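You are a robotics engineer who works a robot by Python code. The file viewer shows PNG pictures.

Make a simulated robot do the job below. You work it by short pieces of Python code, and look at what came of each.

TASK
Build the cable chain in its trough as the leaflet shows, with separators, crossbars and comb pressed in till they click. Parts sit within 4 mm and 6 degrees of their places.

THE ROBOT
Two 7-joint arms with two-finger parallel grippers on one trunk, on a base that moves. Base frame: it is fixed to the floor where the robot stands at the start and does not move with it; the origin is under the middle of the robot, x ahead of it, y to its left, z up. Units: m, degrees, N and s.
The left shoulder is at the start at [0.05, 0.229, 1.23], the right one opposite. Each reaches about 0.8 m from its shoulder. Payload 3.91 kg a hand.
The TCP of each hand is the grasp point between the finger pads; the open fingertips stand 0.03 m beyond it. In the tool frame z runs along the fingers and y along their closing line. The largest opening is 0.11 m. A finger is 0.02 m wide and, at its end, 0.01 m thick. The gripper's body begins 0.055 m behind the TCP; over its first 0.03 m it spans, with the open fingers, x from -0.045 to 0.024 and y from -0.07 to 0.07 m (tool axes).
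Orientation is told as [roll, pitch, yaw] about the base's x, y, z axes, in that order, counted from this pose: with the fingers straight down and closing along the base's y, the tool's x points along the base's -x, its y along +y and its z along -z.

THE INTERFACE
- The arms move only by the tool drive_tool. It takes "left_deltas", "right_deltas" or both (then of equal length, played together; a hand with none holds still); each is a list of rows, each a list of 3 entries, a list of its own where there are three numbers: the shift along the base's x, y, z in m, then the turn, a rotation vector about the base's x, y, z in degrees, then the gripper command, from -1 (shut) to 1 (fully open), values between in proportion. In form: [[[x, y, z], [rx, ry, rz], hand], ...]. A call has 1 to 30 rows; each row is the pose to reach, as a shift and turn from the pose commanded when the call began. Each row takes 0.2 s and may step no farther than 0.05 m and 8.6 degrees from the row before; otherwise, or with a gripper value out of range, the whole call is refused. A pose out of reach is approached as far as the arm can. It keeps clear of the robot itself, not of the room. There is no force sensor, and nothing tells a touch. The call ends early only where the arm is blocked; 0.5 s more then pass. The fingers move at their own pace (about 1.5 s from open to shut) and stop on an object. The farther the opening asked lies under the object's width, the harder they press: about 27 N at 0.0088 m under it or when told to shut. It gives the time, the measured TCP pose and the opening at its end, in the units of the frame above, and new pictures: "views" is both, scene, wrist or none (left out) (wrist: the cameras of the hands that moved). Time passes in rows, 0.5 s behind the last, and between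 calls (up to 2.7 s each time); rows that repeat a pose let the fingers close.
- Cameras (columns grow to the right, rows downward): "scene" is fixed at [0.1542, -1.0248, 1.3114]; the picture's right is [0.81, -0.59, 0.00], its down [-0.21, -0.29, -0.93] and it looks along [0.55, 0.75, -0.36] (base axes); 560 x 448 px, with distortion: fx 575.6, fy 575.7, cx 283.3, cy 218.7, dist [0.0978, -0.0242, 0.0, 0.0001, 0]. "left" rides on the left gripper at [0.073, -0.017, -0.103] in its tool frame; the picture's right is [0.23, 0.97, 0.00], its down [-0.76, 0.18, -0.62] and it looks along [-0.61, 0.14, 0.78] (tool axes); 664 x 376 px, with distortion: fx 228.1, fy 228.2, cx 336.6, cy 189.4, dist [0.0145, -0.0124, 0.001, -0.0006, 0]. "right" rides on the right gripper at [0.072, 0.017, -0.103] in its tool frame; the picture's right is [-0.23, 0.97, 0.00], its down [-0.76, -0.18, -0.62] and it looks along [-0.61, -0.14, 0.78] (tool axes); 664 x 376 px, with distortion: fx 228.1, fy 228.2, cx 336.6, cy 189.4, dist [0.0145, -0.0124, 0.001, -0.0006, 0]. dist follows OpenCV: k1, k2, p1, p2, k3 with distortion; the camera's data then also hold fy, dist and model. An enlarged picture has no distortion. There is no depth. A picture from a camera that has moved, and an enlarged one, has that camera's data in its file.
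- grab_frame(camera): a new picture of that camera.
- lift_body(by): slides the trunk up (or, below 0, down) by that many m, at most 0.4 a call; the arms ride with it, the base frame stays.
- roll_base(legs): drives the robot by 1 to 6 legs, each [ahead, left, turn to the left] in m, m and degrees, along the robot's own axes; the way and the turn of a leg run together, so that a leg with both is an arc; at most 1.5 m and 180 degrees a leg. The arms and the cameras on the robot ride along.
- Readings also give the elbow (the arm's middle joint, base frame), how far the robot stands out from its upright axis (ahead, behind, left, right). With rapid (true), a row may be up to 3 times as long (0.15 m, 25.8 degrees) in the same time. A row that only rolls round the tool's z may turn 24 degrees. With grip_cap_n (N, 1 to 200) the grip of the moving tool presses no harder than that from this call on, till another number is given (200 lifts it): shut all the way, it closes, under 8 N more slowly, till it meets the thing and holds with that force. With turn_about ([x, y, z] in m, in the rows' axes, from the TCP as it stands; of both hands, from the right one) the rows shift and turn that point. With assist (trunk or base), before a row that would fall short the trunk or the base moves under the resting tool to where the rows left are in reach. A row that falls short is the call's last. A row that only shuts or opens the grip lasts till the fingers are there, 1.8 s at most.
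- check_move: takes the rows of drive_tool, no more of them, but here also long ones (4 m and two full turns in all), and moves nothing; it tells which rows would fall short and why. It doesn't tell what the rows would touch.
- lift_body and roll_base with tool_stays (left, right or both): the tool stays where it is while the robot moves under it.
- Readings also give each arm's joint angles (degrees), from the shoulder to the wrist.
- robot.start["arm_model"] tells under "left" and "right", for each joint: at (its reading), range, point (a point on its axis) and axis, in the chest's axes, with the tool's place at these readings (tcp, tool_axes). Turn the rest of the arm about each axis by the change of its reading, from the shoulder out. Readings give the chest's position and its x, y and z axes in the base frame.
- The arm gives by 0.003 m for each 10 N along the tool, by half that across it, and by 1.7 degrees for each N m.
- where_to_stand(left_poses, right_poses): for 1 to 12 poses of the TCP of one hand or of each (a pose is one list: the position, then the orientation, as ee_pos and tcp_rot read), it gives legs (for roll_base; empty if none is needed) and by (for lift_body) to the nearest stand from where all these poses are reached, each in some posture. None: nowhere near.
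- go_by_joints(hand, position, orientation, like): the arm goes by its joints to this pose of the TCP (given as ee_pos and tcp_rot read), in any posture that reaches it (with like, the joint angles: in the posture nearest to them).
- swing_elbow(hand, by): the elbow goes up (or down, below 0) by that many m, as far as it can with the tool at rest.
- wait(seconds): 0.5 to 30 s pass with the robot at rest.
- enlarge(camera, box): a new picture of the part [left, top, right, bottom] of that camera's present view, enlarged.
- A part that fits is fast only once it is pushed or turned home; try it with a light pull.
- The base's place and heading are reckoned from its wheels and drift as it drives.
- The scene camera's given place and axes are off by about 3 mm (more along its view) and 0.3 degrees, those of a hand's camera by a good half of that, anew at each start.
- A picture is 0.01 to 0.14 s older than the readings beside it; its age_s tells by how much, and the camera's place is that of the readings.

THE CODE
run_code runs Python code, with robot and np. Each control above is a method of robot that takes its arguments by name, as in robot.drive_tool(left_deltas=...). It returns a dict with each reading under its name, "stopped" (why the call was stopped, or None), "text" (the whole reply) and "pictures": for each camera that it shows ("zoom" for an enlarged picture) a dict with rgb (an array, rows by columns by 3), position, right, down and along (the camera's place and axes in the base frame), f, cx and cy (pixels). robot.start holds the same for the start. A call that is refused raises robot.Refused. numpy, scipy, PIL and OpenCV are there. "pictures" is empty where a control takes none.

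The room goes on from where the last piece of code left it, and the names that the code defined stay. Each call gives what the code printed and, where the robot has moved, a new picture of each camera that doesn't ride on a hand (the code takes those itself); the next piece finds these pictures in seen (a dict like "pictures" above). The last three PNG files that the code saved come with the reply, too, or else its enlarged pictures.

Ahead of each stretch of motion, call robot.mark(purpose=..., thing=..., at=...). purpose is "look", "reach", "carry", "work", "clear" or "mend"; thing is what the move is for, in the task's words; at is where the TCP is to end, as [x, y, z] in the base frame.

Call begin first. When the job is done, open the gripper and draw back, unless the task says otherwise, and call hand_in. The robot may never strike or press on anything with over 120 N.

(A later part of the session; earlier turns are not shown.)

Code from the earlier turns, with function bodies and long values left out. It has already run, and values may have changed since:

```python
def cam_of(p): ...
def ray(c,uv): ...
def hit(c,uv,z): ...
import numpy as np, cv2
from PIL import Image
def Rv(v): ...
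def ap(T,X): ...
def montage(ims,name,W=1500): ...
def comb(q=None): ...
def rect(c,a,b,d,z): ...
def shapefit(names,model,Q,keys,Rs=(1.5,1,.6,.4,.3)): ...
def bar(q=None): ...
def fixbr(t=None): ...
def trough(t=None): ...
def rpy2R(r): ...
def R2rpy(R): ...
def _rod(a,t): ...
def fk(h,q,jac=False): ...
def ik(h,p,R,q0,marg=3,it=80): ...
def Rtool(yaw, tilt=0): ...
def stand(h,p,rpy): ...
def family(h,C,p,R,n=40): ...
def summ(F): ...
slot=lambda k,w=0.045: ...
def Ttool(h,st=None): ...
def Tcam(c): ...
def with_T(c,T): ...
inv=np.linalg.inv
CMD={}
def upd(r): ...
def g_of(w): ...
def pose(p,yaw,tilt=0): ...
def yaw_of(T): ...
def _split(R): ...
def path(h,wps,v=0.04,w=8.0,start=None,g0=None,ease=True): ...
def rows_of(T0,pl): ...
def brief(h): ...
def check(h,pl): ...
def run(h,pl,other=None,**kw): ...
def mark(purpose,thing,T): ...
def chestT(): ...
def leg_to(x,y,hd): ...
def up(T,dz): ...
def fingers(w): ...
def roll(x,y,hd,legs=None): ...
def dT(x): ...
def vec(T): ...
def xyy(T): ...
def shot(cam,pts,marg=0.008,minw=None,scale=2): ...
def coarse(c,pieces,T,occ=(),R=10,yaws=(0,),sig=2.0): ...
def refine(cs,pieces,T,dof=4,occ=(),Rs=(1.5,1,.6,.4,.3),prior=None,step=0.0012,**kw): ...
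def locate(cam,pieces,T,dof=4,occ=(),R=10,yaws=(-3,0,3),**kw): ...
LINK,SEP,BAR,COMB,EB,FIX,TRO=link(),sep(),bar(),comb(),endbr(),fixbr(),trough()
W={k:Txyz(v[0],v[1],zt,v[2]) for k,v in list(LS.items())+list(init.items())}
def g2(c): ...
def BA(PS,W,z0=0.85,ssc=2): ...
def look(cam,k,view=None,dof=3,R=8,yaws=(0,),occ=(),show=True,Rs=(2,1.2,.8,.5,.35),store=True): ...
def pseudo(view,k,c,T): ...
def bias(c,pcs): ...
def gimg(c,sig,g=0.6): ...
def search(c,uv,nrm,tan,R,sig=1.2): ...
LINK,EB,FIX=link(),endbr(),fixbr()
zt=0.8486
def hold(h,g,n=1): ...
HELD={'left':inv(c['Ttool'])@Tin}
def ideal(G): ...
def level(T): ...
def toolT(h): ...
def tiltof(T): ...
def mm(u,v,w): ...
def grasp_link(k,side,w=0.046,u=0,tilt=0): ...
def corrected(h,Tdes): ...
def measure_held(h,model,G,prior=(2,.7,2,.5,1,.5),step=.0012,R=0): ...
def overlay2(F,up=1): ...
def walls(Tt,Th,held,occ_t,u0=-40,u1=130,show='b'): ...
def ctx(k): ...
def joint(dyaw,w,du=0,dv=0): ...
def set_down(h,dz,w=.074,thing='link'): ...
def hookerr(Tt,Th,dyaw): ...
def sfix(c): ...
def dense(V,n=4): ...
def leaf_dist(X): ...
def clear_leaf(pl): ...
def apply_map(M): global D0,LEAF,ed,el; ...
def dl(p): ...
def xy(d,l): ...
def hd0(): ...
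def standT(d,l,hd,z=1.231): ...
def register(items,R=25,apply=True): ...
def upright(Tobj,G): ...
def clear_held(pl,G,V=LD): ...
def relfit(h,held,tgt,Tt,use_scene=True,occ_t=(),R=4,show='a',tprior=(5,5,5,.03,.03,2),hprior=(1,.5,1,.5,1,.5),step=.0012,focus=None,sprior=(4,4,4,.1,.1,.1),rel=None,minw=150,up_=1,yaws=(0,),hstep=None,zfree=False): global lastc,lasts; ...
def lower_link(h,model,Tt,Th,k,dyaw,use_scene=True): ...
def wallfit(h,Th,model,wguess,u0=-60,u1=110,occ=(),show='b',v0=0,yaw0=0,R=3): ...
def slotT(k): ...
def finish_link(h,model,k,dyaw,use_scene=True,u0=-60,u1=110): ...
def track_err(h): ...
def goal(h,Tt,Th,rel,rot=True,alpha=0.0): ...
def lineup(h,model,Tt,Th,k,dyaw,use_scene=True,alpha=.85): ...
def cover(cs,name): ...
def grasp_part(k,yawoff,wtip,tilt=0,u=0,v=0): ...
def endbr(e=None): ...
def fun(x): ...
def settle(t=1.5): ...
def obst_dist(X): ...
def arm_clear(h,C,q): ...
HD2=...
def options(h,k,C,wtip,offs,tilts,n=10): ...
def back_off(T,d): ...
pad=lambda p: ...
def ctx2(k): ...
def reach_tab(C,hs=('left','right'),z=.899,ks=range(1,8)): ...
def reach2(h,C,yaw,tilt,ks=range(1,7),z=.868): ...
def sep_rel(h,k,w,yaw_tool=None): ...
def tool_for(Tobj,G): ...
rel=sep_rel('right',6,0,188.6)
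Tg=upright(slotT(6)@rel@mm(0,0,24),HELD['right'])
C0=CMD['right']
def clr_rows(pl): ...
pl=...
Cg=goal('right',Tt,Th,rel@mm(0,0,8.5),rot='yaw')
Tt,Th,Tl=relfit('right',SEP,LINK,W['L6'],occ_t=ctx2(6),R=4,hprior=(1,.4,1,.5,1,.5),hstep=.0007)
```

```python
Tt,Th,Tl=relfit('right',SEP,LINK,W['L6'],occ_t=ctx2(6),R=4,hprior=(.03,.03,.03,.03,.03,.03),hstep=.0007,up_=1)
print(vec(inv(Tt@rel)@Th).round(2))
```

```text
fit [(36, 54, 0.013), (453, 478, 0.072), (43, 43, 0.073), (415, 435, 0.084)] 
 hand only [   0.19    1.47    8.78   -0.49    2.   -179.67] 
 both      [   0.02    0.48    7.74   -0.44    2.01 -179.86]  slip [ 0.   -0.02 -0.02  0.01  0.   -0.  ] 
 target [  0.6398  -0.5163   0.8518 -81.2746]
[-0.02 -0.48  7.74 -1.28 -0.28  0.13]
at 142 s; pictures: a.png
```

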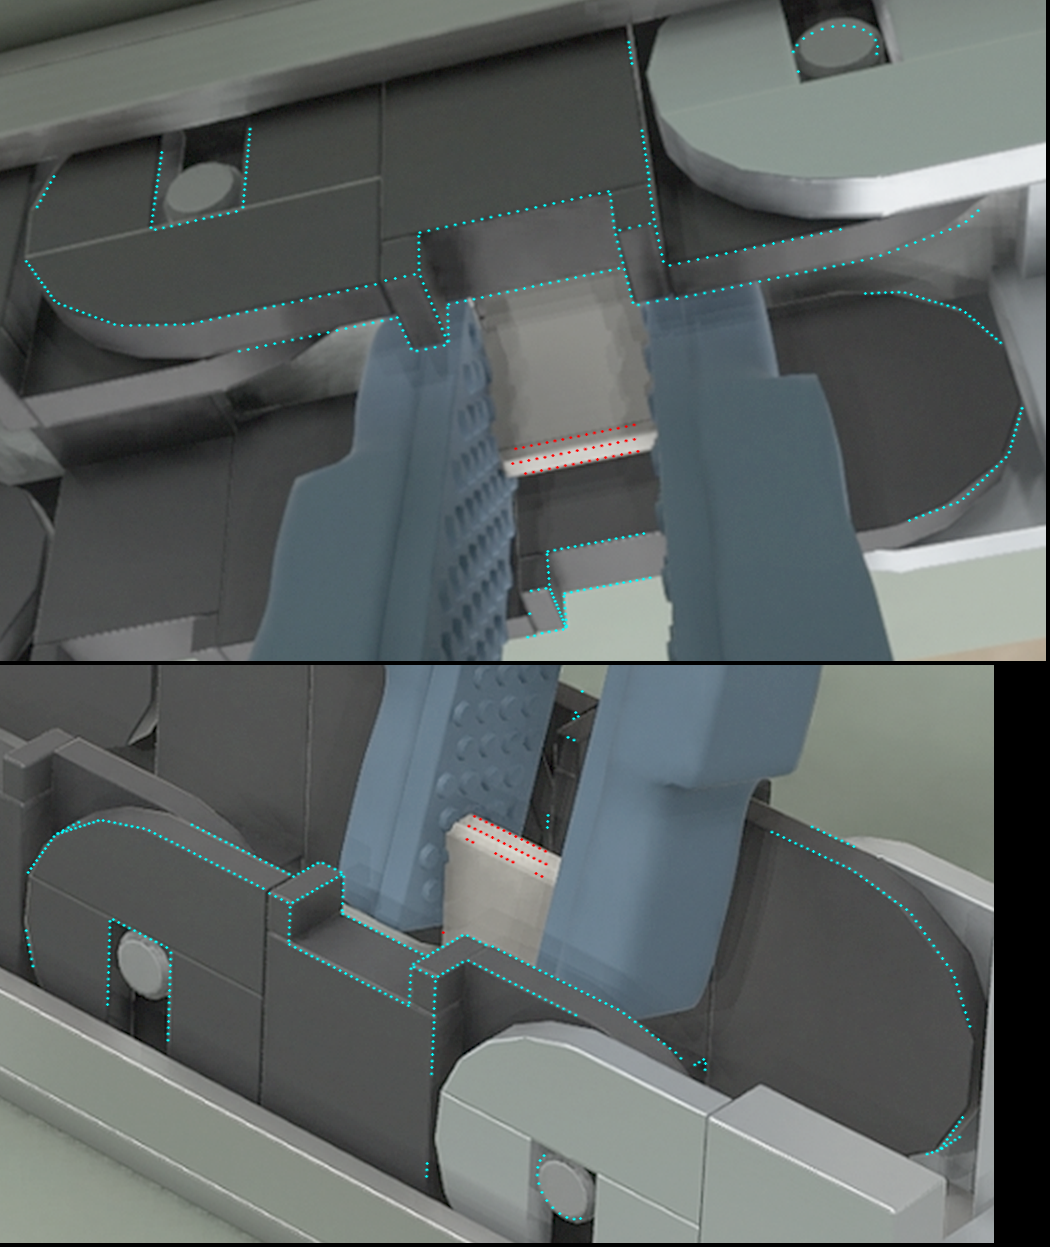

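```python
FIXH=(.03,.03,.03,.03,.03,.03)
W['L6']=Tt
Cs=goal('right',Tt,Th,rel@mm(0,0,3.6),rot='yaw');print((Cs[:3,3]-CMD['right'][:3,3])*1000)
mark('work','separator',Cs)
run('right',path('right',[dict(T=up(Cs,-.001),v=.002)]));settle(.5)
SL=(.05,.05,1,.05,.05,.05)
Tt,Th,Tl=relfit('right',SEP,LINK,W['L6'],occ_t=ctx2(6),R=3,hprior=SL,hstep=.0007)
print(vec(inv(Tt@rel)@Th).round(2))
```

```text
[-0.4837 -0.074  -4.1381]
right t=143.2 pos [ 0.6492 -0.5152  0.9   ] err [-0.1  0.4  1.9] [-0.11  0.08  0.16] w 0.0168 q [0.2, 121.9, -81.1, 119.6, -57.1, 24.9, 7.4] elb [0.6542, -0.5149, 1.3773] chest 1.2301
fit [(34, 43, 0.028), (457, 484, 0.097), (30, 42, 0.035), (405, 418, 0.079)] 
 hand only [   0.05   -0.71    2.76   -0.3     1.72 -179.97] 
 both      [  0.11  -0.78   2.79   0.27  -1.65 179.98]  slip [ 0.    0.01 -0.05 -0.    0.    0.  ] 
 target [  0.6407  -0.5162   0.8518 -81.0437]
[-0.11  0.78  2.79 -1.05 -0.17 -0.01]
at 144 s; pictures: scene, a.png
```

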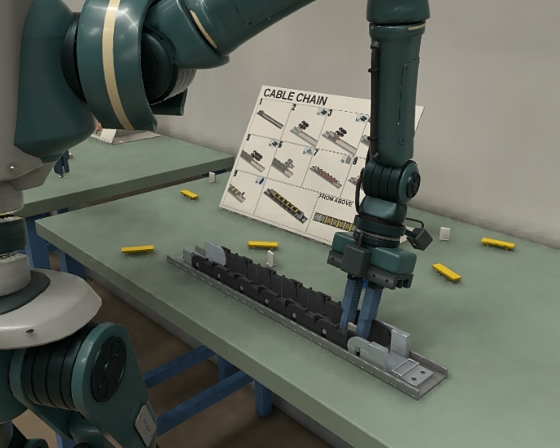

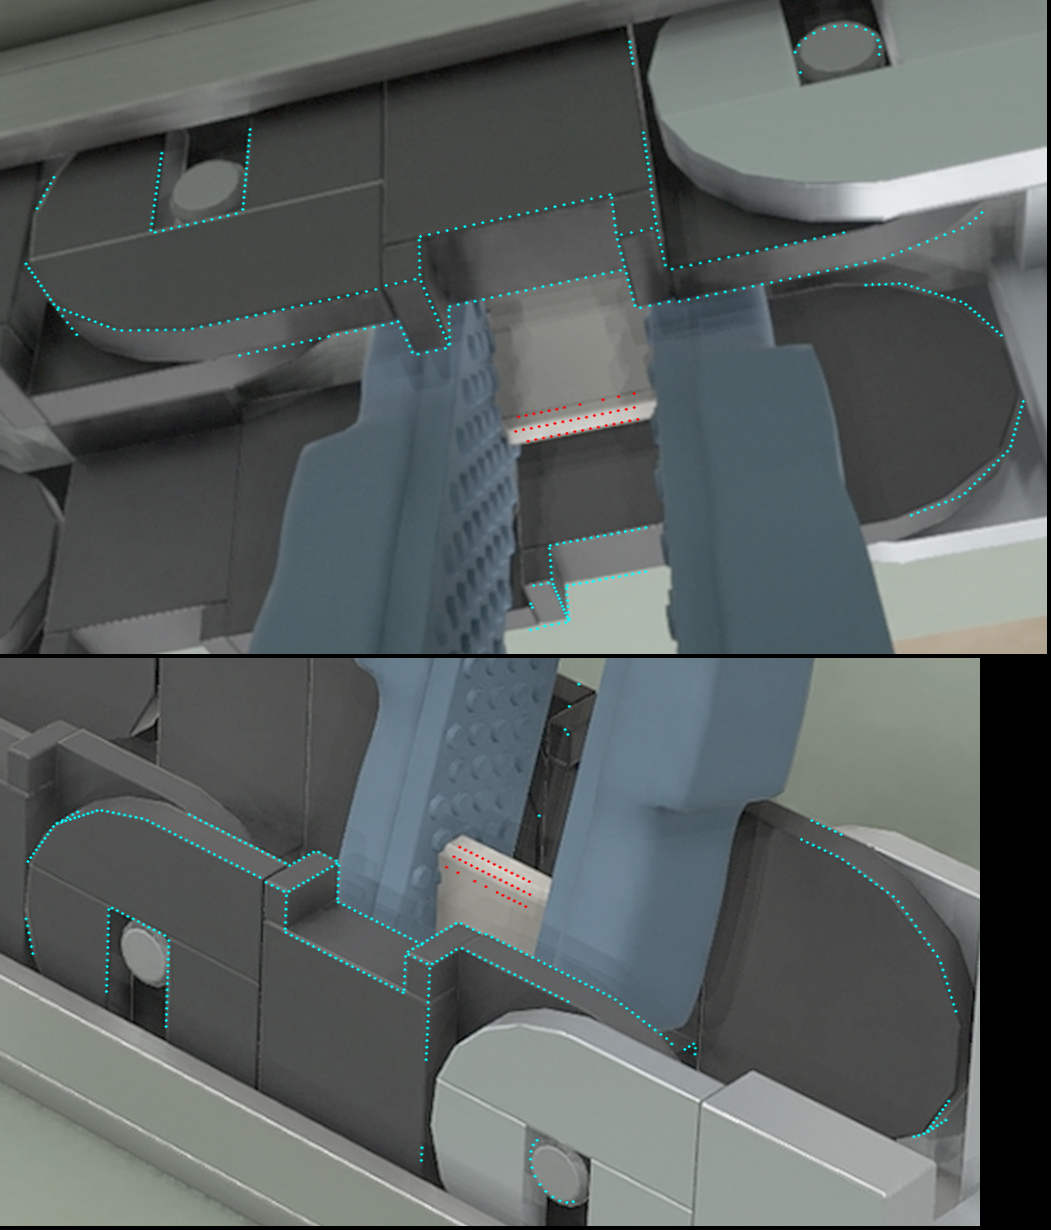

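```python
Tt,Th,Tl=relfit('right',SEP,LINK,W['L6'],occ_t=ctx2(6),R=3,hprior=SL,hstep=.0007,zfree=True)
print(vec(inv(Tt@rel)@Th).round(2))
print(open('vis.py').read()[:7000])
```

```text
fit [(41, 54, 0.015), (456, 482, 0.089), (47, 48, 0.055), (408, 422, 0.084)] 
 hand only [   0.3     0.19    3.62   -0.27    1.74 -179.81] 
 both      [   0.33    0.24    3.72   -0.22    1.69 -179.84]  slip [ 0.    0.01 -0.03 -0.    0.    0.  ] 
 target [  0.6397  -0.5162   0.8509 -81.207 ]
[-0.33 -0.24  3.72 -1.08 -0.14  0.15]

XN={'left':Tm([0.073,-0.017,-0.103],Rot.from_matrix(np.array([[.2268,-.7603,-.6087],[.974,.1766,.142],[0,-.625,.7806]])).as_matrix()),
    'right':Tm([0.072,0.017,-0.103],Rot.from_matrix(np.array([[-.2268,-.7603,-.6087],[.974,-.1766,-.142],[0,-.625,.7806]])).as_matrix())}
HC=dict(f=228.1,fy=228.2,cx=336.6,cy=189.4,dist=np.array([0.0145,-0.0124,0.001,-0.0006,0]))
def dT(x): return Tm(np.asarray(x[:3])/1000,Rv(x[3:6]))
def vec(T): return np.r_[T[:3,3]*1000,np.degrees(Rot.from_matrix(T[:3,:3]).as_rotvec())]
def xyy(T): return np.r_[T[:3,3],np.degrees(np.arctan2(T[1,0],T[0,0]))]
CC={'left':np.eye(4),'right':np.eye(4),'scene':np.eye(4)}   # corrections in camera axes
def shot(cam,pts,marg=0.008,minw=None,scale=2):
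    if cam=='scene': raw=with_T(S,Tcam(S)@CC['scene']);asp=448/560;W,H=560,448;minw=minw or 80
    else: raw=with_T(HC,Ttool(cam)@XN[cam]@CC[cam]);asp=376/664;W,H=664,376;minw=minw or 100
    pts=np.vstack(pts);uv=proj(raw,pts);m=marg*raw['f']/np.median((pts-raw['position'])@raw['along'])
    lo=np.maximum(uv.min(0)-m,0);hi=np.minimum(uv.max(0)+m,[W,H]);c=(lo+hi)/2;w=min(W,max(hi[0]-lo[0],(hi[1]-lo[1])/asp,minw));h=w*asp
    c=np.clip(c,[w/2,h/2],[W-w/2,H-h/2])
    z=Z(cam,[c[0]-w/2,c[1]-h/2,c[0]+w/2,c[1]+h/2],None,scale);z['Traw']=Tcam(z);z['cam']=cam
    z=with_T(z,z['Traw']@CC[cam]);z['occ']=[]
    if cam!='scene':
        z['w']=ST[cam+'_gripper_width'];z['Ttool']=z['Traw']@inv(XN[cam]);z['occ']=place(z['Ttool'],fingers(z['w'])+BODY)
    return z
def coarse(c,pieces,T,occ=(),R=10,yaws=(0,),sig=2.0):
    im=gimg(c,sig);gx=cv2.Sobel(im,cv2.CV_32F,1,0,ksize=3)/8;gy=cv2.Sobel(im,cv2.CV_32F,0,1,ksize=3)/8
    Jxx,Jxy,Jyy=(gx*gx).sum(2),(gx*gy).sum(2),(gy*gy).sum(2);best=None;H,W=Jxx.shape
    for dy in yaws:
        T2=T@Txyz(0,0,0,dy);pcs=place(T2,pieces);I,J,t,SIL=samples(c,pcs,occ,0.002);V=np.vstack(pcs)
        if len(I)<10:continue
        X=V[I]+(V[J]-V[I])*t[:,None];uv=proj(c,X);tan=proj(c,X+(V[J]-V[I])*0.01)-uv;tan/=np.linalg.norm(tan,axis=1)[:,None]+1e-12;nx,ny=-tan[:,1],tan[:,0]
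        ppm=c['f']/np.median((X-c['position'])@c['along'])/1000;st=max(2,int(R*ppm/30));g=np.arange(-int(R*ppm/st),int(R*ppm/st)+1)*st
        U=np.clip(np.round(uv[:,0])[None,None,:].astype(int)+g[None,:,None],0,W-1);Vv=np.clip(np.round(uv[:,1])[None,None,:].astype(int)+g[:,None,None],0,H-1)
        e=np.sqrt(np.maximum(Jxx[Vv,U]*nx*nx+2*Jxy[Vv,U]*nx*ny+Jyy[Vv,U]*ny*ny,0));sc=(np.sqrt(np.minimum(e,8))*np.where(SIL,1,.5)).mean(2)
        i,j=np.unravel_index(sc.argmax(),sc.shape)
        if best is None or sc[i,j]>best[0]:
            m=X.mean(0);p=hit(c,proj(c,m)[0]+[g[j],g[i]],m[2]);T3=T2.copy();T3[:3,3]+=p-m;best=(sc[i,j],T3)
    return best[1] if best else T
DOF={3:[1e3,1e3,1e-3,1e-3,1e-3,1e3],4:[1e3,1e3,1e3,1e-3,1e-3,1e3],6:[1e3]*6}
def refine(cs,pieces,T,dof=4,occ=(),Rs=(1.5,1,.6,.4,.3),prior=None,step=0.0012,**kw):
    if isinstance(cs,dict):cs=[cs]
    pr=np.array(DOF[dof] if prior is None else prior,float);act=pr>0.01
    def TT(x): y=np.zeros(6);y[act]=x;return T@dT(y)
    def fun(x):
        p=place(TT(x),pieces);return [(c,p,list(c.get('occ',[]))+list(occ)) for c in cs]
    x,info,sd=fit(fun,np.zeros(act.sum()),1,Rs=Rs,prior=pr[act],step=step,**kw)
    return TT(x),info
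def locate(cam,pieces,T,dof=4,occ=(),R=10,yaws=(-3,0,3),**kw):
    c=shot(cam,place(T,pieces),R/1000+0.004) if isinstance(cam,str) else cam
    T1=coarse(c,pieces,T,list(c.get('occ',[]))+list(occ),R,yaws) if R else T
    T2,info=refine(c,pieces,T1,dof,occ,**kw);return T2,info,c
at 144 s; pictures: a.png
```

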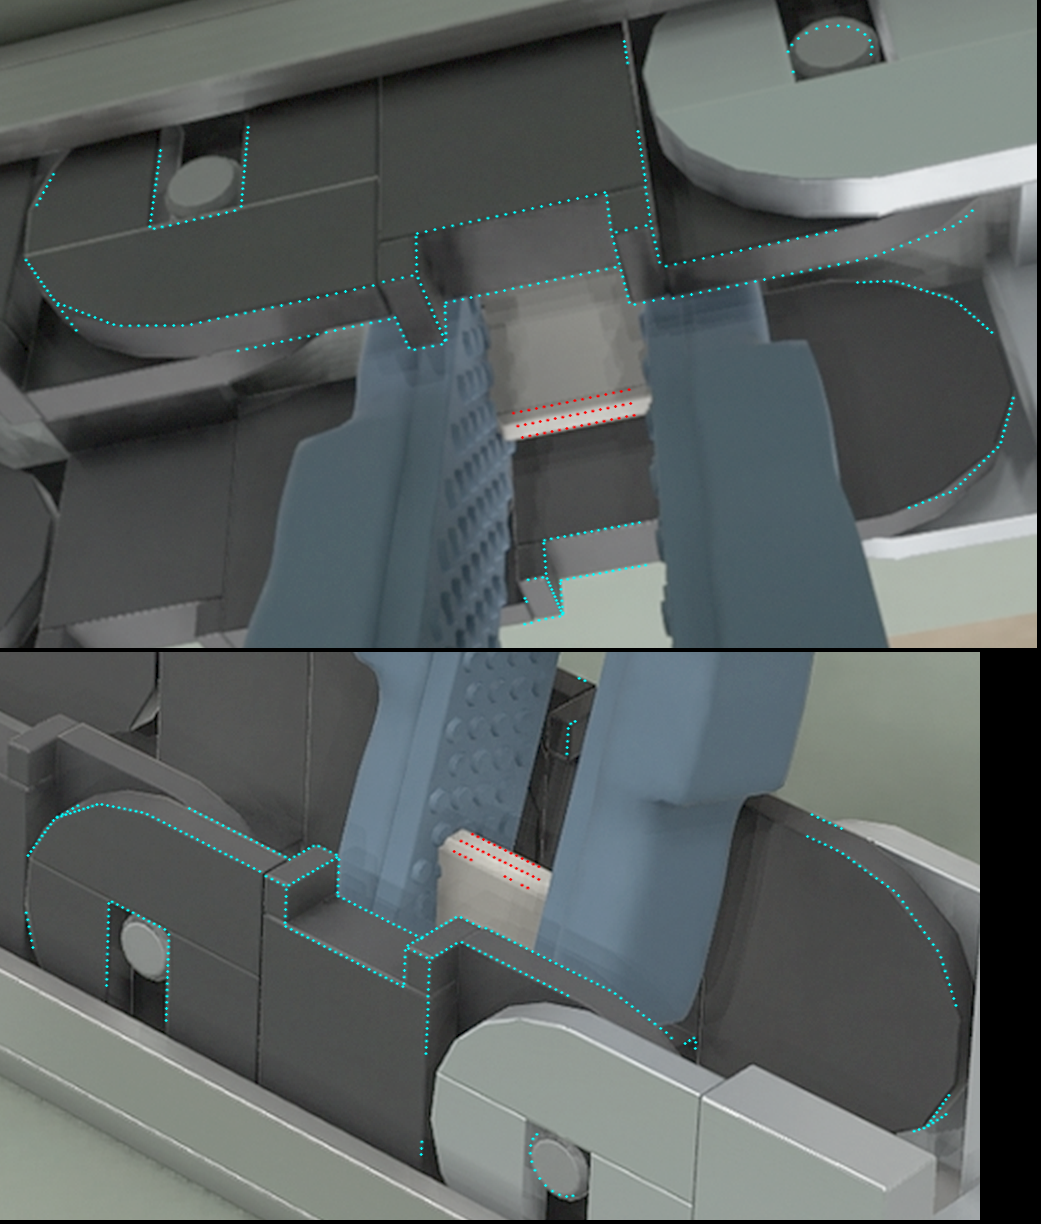

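```python
def push_pose(C,F):
    """command that presses straight down with about F newtons from touch pose C"""
    z=C[:3,2];f=np.array([0,0,-F]);fa=z*(f@z);T=C.copy();T[:3,3]+=fa*.0003+(f-fa)*.00015;return T
def seat(h,model,k,rel,show='a',hprior=(.3,.3,1,.05,.05,.05),tgt=None,occ=None,key=None):
    key=key or 'L%d'%k
    Tt,Th,Tl=relfit(h,model,tgt or LINK,W[key],occ_t=ctx2(k) if occ is None else occ,R=3,hprior=hprior,hstep=.0007,zfree=True,show=show)
    print('  REL',vec(inv(Tt@rel)@Th).round(2),'tilt',tiltof(Tt));return Tt,Th,Tl
Cp=push_pose(Cs,25)
mark('work','separator',Cs)
run('right',path('right',[dict(T=Cp,v=.003)])+[(Cp,-1)]*2)
Tt,Th,Tl=seat('right',SEP,6,rel)
```

```text
right t=144.9 pos [ 0.6503 -0.5153  0.8993] err [2.  0.5 7.3] [-0.2   0.06  0.19] w 0.0168 q [0.0, 121.6, -80.9, 119.4, -57.1, 24.9, 7.5] elb [0.6543, -0.5168, 1.3751] chest 1.2297
fit [(26, 42, 0.015), (459, 482, 0.083), (44, 44, 0.039), (404, 420, 0.084)] 
 hand only [   0.34   -0.03    3.52   -0.08    1.81 -179.69] 
 both      [   0.34    0.13    3.7    -0.03    1.83 -179.78]  slip [ 0.   -0.01 -0.03  0.    0.   -0.  ] 
 target [  0.6398  -0.5162   0.8507 -81.2598]
  REL [-0.34 -0.13  3.7  -1.17 -0.02  0.21] tilt [-0.1   0.08]
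at 145 s; pictures: scene, a.png
```

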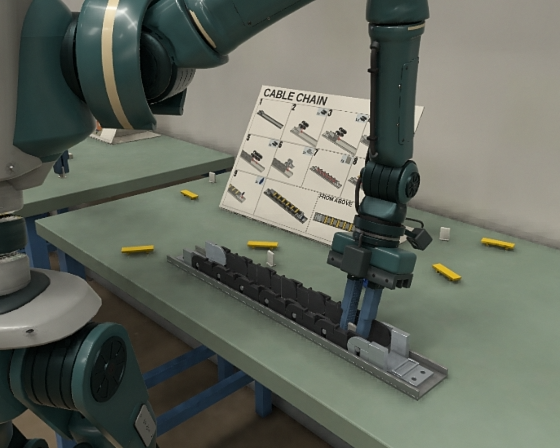

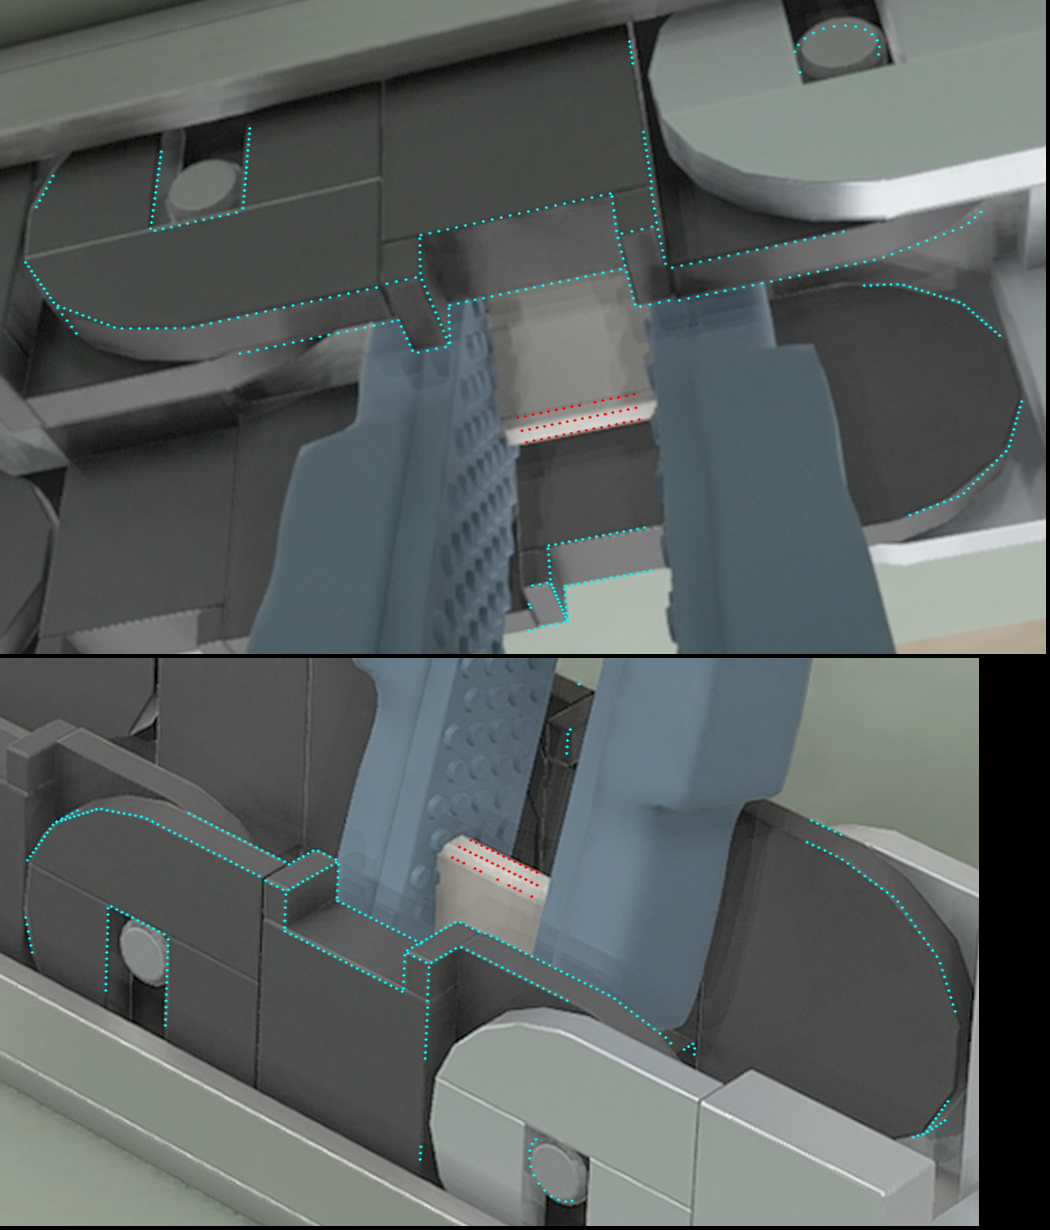

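```python
Cu=up(Cs,.0025)
run('right',path('right',[dict(T=Cu,v=.004)])+[(Cu,-1)])
Tt,Th,Tl=seat('right',SEP,6,rel)
```

```text
right t=146.1 pos [ 0.6489 -0.5152  0.9026] err [-0.4  0.4  1. ] [-0.11  0.07  0.26] w 0.0168 q [0.4, 122.5, -81.2, 120.1, -56.8, 24.9, 7.1] elb [0.6538, -0.5142, 1.3808] chest 1.2303
fit [(41, 54, 0.018), (377, 496, 0.096), (24, 40, 0.026), (417, 432, 0.091)] 
 hand only [ -0.17   3.06   5.74   0.4   -1.89 179.95] 
 both      [ -0.25   2.88   5.63   0.36  -1.81 179.81]  slip [ 0.    0.08 -0.08  0.    0.    0.  ] 
 target [  0.6364  -0.5157   0.8533 -80.9214]
  REL [ 0.25 -2.88  5.63 -1.15 -0.23 -0.18] tilt [0.01 0.07]
at 146 s; pictures: scene, a.png
```

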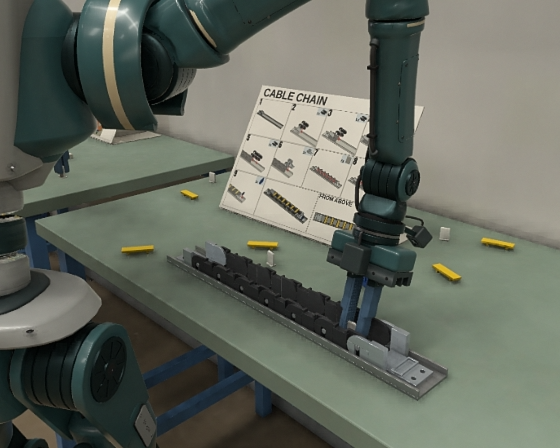

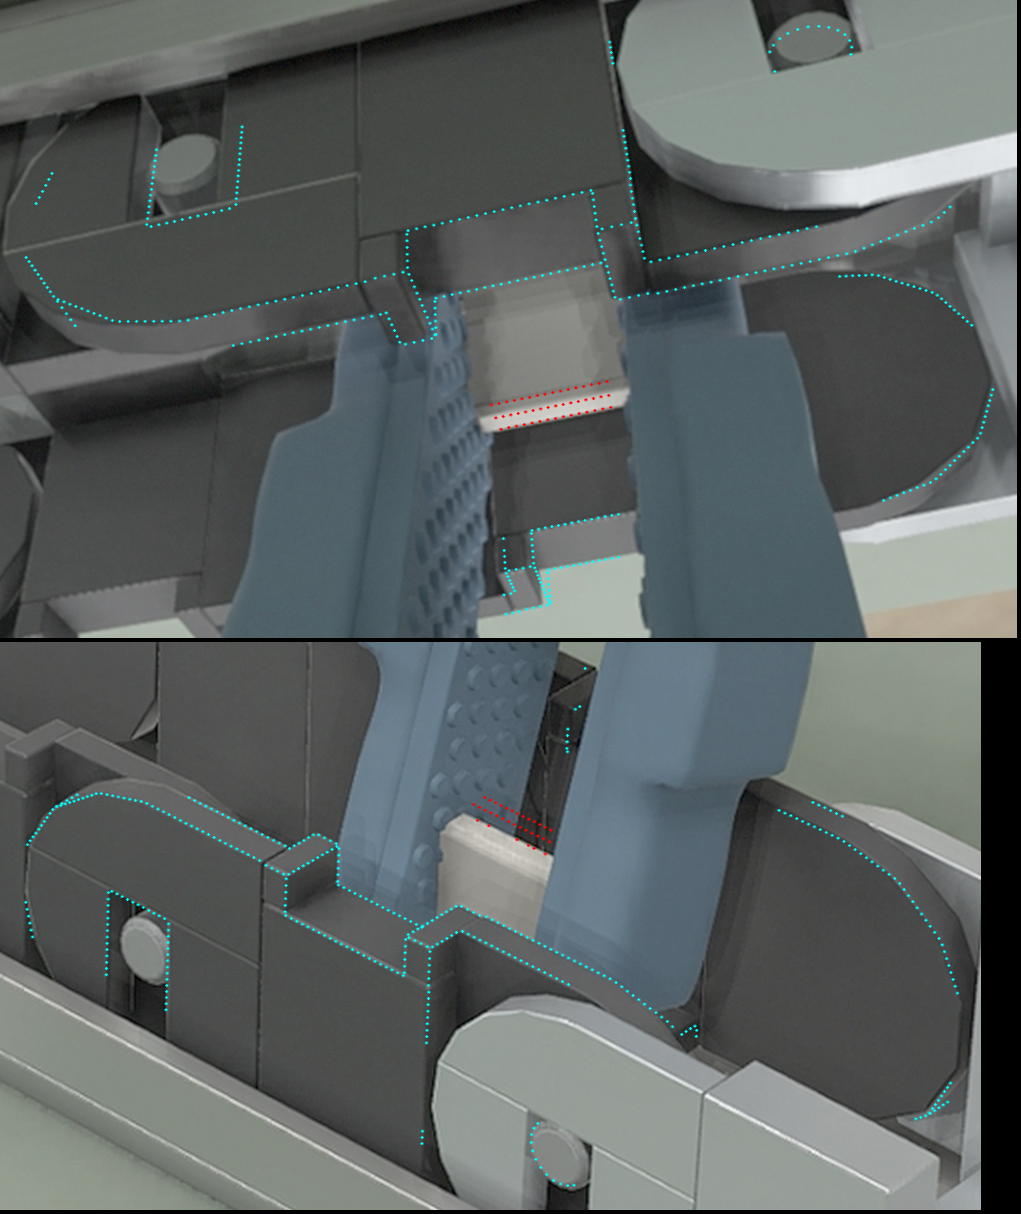

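```python
def pulled(h,model,k,relseat,rel,tgt=None,occ=None,key=None,show='a'):
    Tt,Th,Tl=relfit(h,model,tgt or LINK,W[key or 'L%d'%k],occ_t=ctx2(k) if occ is None else occ,R=0,hprior=(.3,.3,1,.05,.05,.05),tprior=(3,3,3,1,1,1),hstep=.0007,zfree=True,show=show,rel=relseat)
    print('  REL',vec(inv(Tt@rel)@Th).round(2),'link lifted',round((Tt[2,3]-W[key or 'L%d'%k][2,3])*1000,1),tiltof(Tt));return Tt,Th,Tl
W['L6'][2,3]=.8508
_=pulled('right',SEP,6,rel@mm(-.34,-.13,3.7),rel)
```

```text
fit [(43, 55, 0.022), (464, 485, 0.083), (44, 45, 0.071), (413, 426, 0.08)] 
 hand only [   0.5    -0.24    3.35    0.87    0.22 -179.41] 
 both      [   0.41    0.02    3.68    0.49   -0.   -179.71]  slip [ 0.   -0.51  0.37  0.01  0.    0.  ] 
 target [  0.6397  -0.5145   0.8557 -81.3818]
  REL [-0.41 -0.02  3.68  0.    0.31  0.29] link lifted 4.9 [1.15 0.62]
at 146 s; pictures: a.png
```

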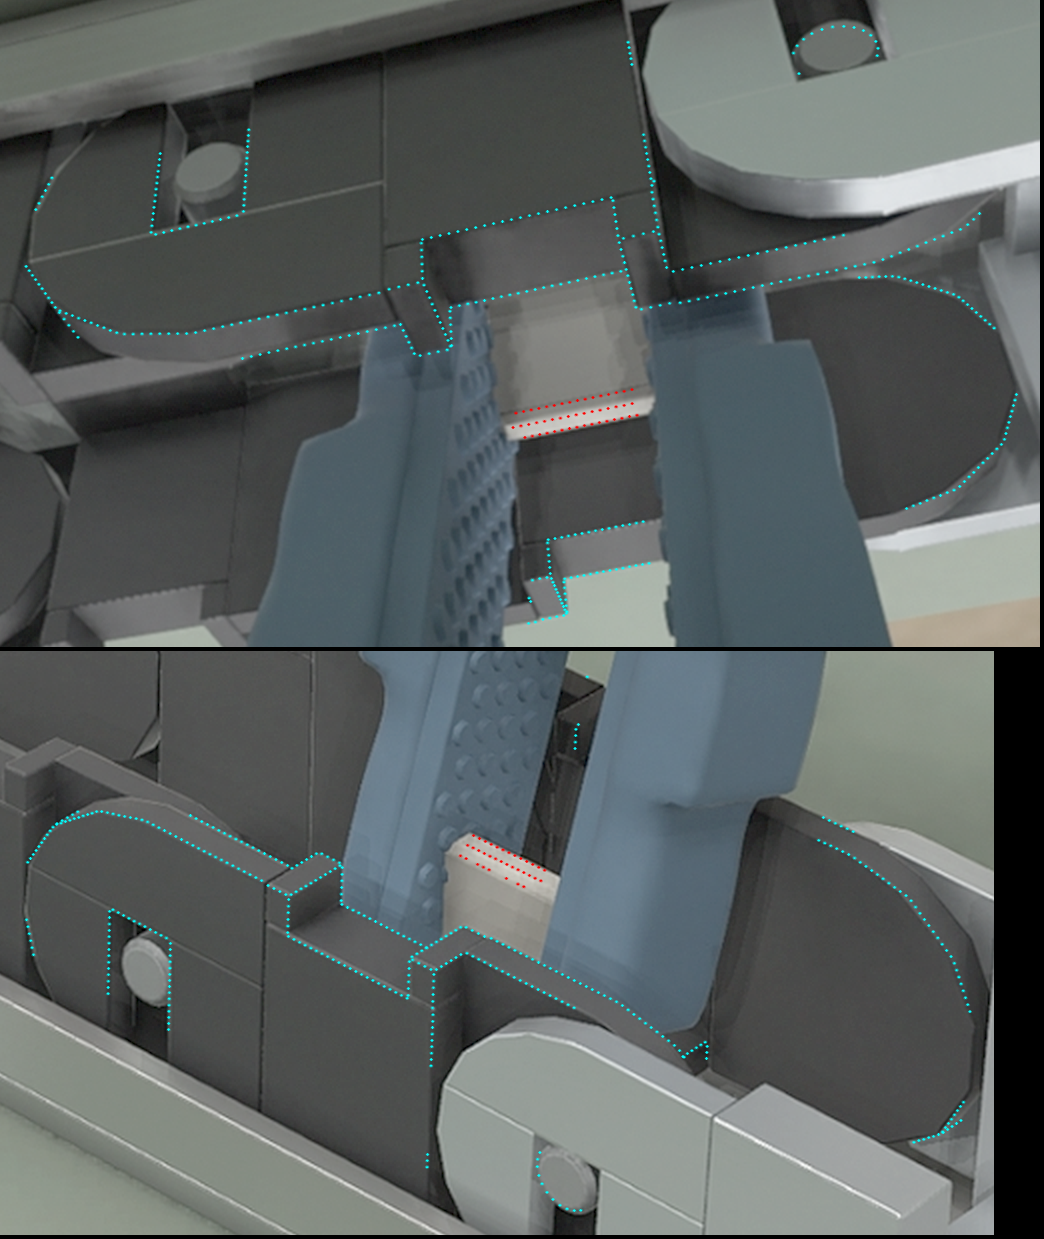

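```python
Ts5=grasp_part('s5',90,.0135,-17);print(Ts5[:3,3],yaw_of(Ts5))
Cd=up(Cs,-.0005);go=g_of(.030)
pl0=[(Cd,-1),(Cd,-1),(Cd,go)]
def clr2(pl): return [(round(float(obst_dist(ap(T,HD2))[0].min()),3),round(float(obst_dist(ap(T,HD2))[1].min()),3)) for T,g in pl]
pl=path('right',[dict(T=back_off(Cd,.035),v=.018),dict(T=pose([.76,-.52,.965],192,10)),dict(T=pose([.96,-.45,.955],205,-11),g=g_of(.036)),dict(T=back_off(Ts5,.035),v=.03)],start=Cd,g0=go)
print(clr2(pl));print(check('right',pl0+pl))
```

```text
[ 1.0353 -0.3427  0.8908] -149.3927024783962
[(0.189, 0.391), (0.191, 0.385), (0.19, 0.371), (0.182, 0.34), (0.172, 0.307), (0.161, 0.275), (0.146, 0.243), (0.132, 0.213), (0.118, 0.181), (0.103, 0.151), (0.086, 0.126), (0.073, 0.106), (0.058, 0.088), (0.042, 0.071), (0.028, 0.058), (0.02, 0.053)]
every row is in reach
at 146 s; pictures: scene
```

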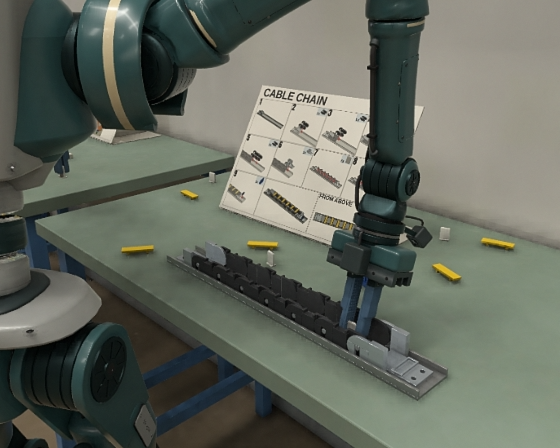

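```python
pl=path('right',[dict(T=back_off(Cd,.035),v=.018),dict(T=pose([.76,-.52,.965],192,10)),dict(T=pose([.97,-.46,.95],205,-11),g=g_of(.036)),dict(T=back_off(Ts5,.028),v=.03)],start=Cd,g0=go)
mark('clear','separator',back_off(Cd,.035));run('right',pl0)
mark('reach','separator',Ts5);run('right',pl);settle(1.5)
ims=[];T,c=look('right','s5',R=8,yaws=(-5,0,5));look('right','b5',R=15,yaws=(-5,0,5));look('right','s6',R=10,yaws=(-5,0,5),store=False)
def full(h,name='b.png',f=2):
    p=robot.grab_frame(camera=h)['pictures'][h];Image.fromarray(cv2.resize(p['rgb'].astype('uint8'),None,fx=f,fy=f,interpolation=cv2.INTER_CUBIC)).save(name);return cam_of(p)
P5=full('right');montage(ims,'a')
```

```text
right t=147.0 pos [ 0.6492 -0.5151  0.8997] err [-0.1  0.5  1.1] [-0.05  0.29  0.13] w 0.0298 q [0.0, 121.8, -81.0, 119.7, -57.0, 24.9, 7.4] elb [0.6516, -0.5155, 1.3739] chest 1.2304
right t=150.7 pos [ 1.0269 -0.3461  0.9178] err [-1.4  0.7  0.2] [-0.03 -0.13 -0.04] w 0.0359 q [25.3, 73.3, -28.6, 64.0, -101.6, 64.5, -3.9] elb [0.7095, -0.488, 1.1474] chest 1.2307
s5 [  1.0436  -0.3369   0.8486 120.0487] moved [0.7 1.3 0. ] [ 0.    0.   -0.56] [(255, 279, 0.074)]
b5 [ 1.098  -0.4197  0.8486 22.6135] moved [0.5 0.6 0. ] [ 0.   0.  -0.2] [(245, 245, 0.076)]
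s6 [ 1.0762 -0.0861  0.8486  1.3669] moved [1.6 4.4 0. ] [ 0.    0.   -6.08] [(90, 96, 0.026)]
at 152 s; pictures: scene, b.png, a.png
```

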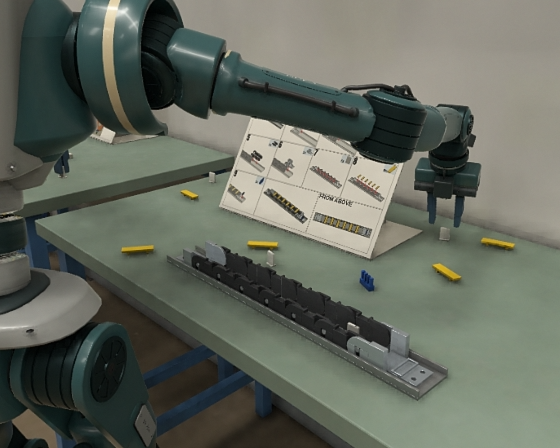

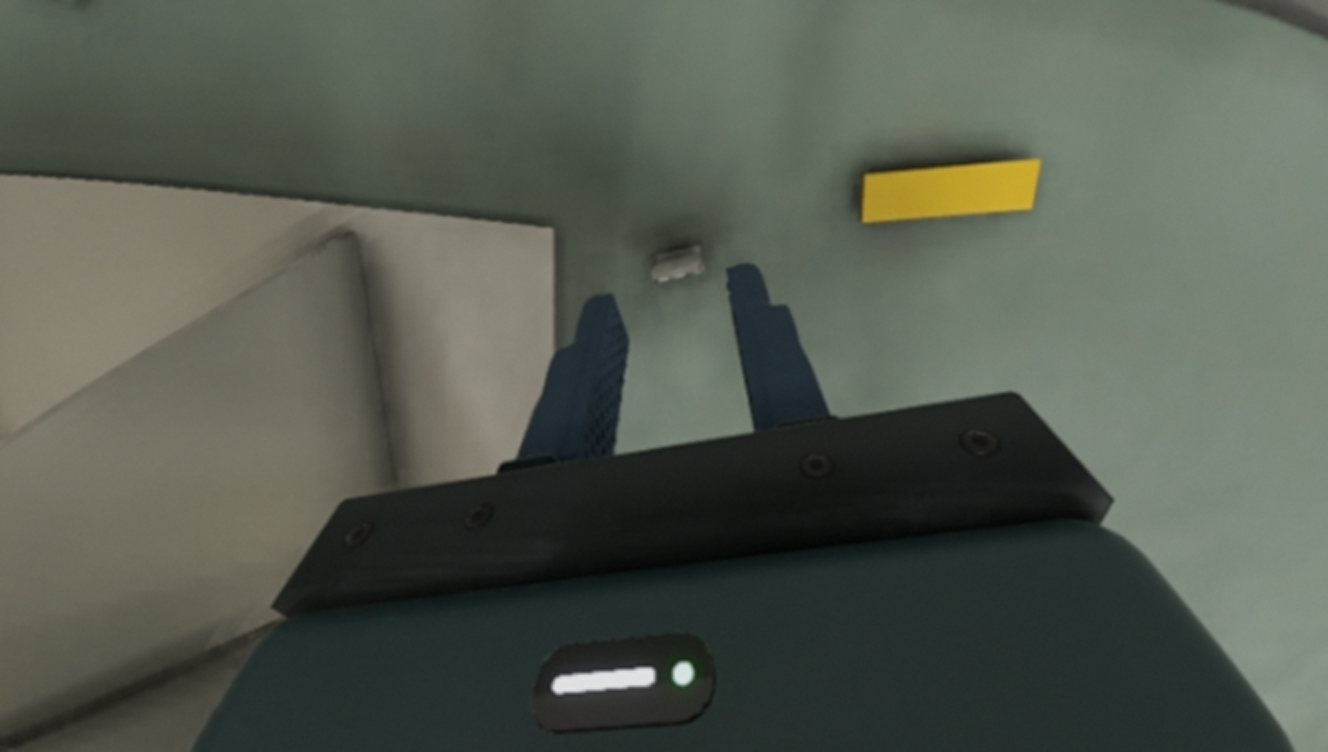

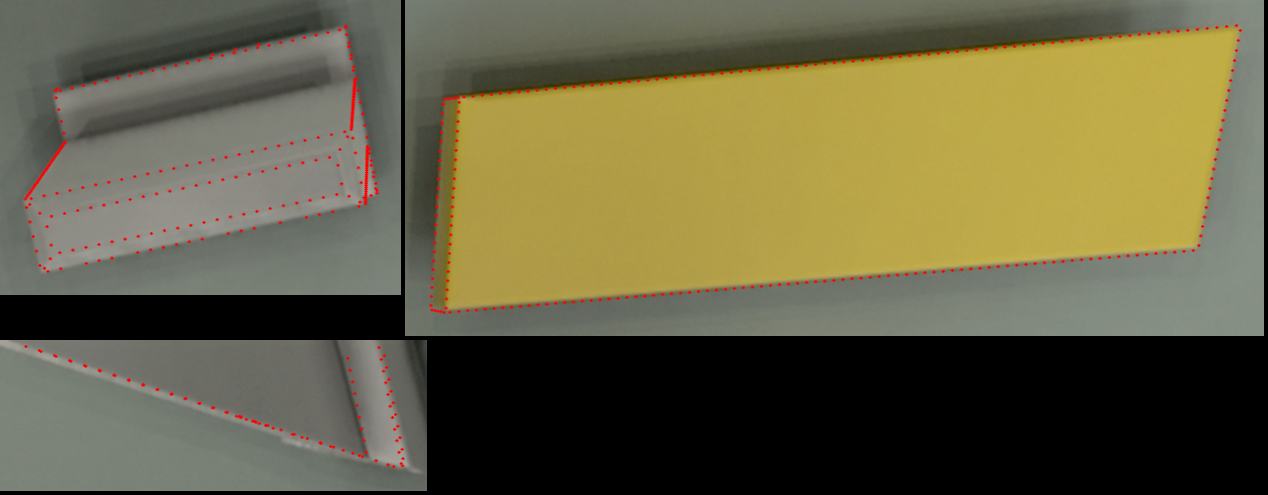

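```python
f0=hit(P5,(177,117),zt+.003);f1=hit(P5,(197,240),zt+.003);print('gusset foot',dl(f0),dl(f1),'corner',dl(hit(P5,(276,114),zt+.003)),'edge',dl(hit(P5,(0,87),zt+.003)))
dirg=(f0-f1)/np.linalg.norm(f0-f1);ng=np.cross(dirg,[0,0,1])
def onplane(c,uv,p,n): d=ray(c,uv);return c['position']+d*((p-c['position'])@n)/(d@n)
for uv in[(170,116),(100,158),(50,188),(0,220),(140,309),(0,366)]:
    X=onplane(P5,uv,f0,ng);print(uv,dl(X),round(X[2],3))
print('table back edge',dl(hit(P5,(608,0),zt)),dl(hit(P5,(663,19),zt)))
Ts5=grasp_part('s5',90,.0135,-17)
Cc=corrected('right',Ts5);print((Cc[:3,3]-Ts5[:3,3])*1000,yaw_of(Cc),yaw_of(Ts5))
pl=path('right',[dict(T=Cc,g=g_of(.030),v=.014)]);pl+=[(Cc,-1)]
mark('reach','separator',Cc)
run('right',pl)
G=inv(Ts5)@level(W['s5'])
ims=[measure_held('right',SEP,G,R=4,step=.0007,prior=(3,1,3,1,2,2))];montage(ims,'a')
```

```text
gusset foot [ 0.5283 -0.3521] [ 0.4091 -0.3607] corner [ 0.5446 -0.4328] edge [ 0.529  -0.1917]
(170, 116) [ 0.5296 -0.352 ] 0.859
(100, 158) [ 0.511  -0.3533] 0.918
(50, 188) [ 0.5031 -0.3539] 0.945
(0, 220) [ 0.4971 -0.3543] 0.966
(140, 309) [ 0.3962 -0.3616] 0.922
(0, 366) [ 0.437  -0.3587] 0.991
table back edge [ 0.6534 -0.6417] [ 0.654  -0.6869]
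[ 0.898  -2.406  -0.6487] -149.7862579803043 -149.9513298832535
right t=153.9 pos [ 1.0362 -0.3442  0.8904] err [-0.7 -0.5  0.3] [0.01 0.36 0.04] w 0.0167 q [28.1, 68.4, -29.9, 57.6, -104.1, 63.3, -6.8] elb [0.7097, -0.4727, 1.1302] chest 1.2307
held [-0.17 -1.09  2.61  0.49 -0.13  0.65] [(98, 121, 0.08)]
at 154 s; pictures: scene, a.png
```

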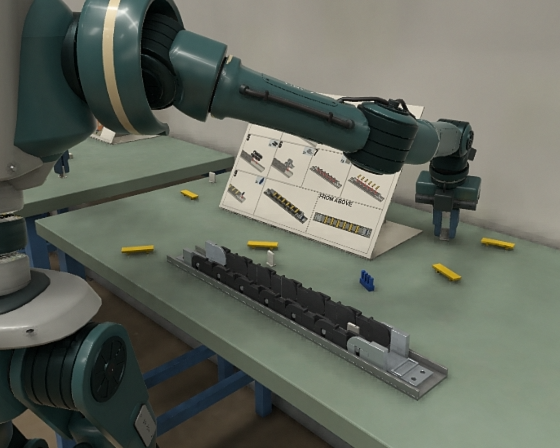

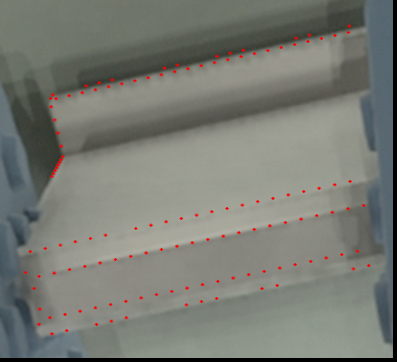

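```python
ims=[measure_held('right',SEP,G,R=3,step=.0007,prior=(2,1,.15,.3,1,1))];montage(ims,'a')
C0=CMD['right']
for k in (5,4):
    rel=sep_rel('right',k,0,8.6)
    Tg=upright(slotT(k)@rel@mm(0,0,24),HELD['right']);print(Tg[:3,3],yaw_of(Tg),_split(Tg[:3,:3]),tiltof(Tg@HELD['right']))
    pl=path('right',[dict(T=pose(C0[:3,3]+[.0,-.025,.025],yaw_of(C0),-17),v=.025),dict(T=pose([.95,-.47,.955],235,-17)),dict(T=pose([.76,-.49,.965],320,-17)),dict(T=up(Tg,.025)),dict(T=Tg,v=.02)])
    print(len(pl),check('right',pl));print(clr2(pl))
```

```text
held [ 0.25 -0.72  0.01  0.07 -0.07  0.45] [(88, 109, 0.053)]
[ 0.64   -0.4544  0.9176] 8.169646228807352 (np.float64(8.169646228807352), array([ 0.    , 17.0669, -0.    ])) [-0.   -0.07]
26 every row is in reach
[(0.033, 0.043), (0.046, 0.046), (0.06, 0.064), (0.074, 0.092), (0.08, 0.123), (0.088, 0.153), (0.097, 0.178), (0.11, 0.203), (0.116, 0.228), (0.121, 0.246), (0.13, 0.262), (0.144, 0.275), (0.151, 0.282), (0.155, 0.29), (0.162, 0.3), (0.171, 0.313), (0.182, 0.327), (0.185, 0.344), (0.183, 0.362), (0.185, 0.383), (0.191, 0.404), (0.202, 0.428), (0.213, 0.447), (0.217, 0.456), (0.211, 0.457), (0.205, 0.457)]
[ 0.6311 -0.3955  0.9176] 8.169646228807352 (np.float64(8.169646228807352), array([ 0.    , 17.0669, -0.    ])) [-0.   -0.07]
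26 every row is in reach
[(0.033, 0.043), (0.046, 0.046), (0.06, 0.064), (0.074, 0.092), (0.08, 0.123), (0.088, 0.153), (0.097, 0.178), (0.11, 0.202), (0.116, 0.227), (0.12, 0.245), (0.13, 0.261), (0.143, 0.274), (0.15, 0.281), (0.155, 0.289), (0.162, 0.3), (0.171, 0.312), (0.182, 0.327), (0.183, 0.344), (0.177, 0.363), (0.176, 0.383), (0.181, 0.405), (0.193, 0.428), (0.207, 0.447), (0.213, 0.456), (0.206, 0.457), (0.2, 0.457)]
at 154 s; pictures: scene, a.png
```

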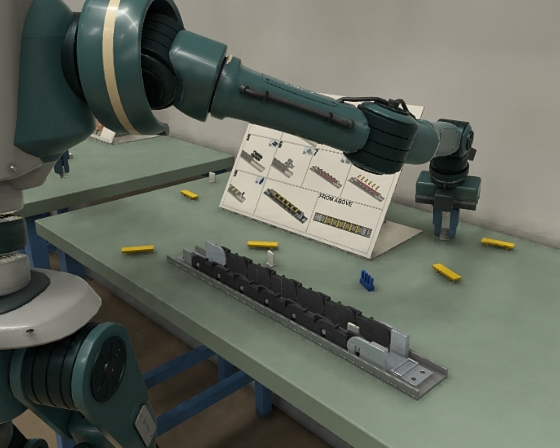

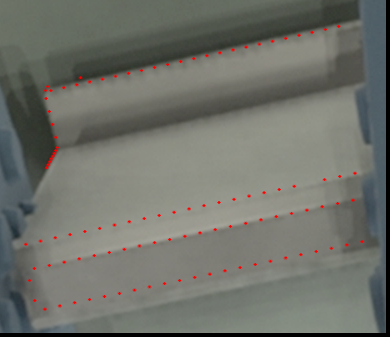

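```python
k=5;rel=sep_rel('right',k,0,8.6)
W['L5']=slotT(5)@mm(-1,0,0)
Tg=upright(W['L5']@rel@mm(0,0,24),HELD['right'])
pl=path('right',[dict(T=pose(C0[:3,3]+[.0,-.025,.025],yaw_of(C0),-17),v=.025),dict(T=pose([.95,-.47,.955],235,-17)),dict(T=pose([.76,-.49,.965],320,-17)),dict(T=up(Tg,.025)),dict(T=Tg,v=.02)])
mark('carry','separator',up(Tg,-.0204))
run('right',pl);settle(1.5)
Tt,Th,Tl=relfit('right',SEP,LINK,W['L5'],occ_t=ctx2(5),R=6,hprior=(1,.7,1,.7,1,.5),hstep=.0007,zfree=True);print(vec(inv(Tt@rel)@Th).round(2))
```

```text
right t=159.5 pos [ 0.639 -0.452  0.917] err [-0.8  1.4 -0.6] [-0.    0.03  0.03] w 0.0167 q [23.2, 121.2, -85.4, 129.4, -81.9, 40.3, -143.9] elb [0.6137, -0.557, 1.3651] chest 1.233
fit [(103, 119, 0.119), (557, 608, 0.119), (114, 117, 0.055), (444, 468, 0.081)] 
 hand only [-3.38 -0.99 21.67  0.01 -0.35  0.2 ] 
 both      [-3.41 -1.09 22.35  0.19 -0.49  0.12]  slip [-0.33 -0.13  1.29  0.27 -0.34  0.55] 
 target [  0.6285  -0.4575   0.8537 -80.9994]
[-3.41 -1.09 22.35  0.19 -0.49  0.12]
at 161 s; pictures: scene, a.png
```

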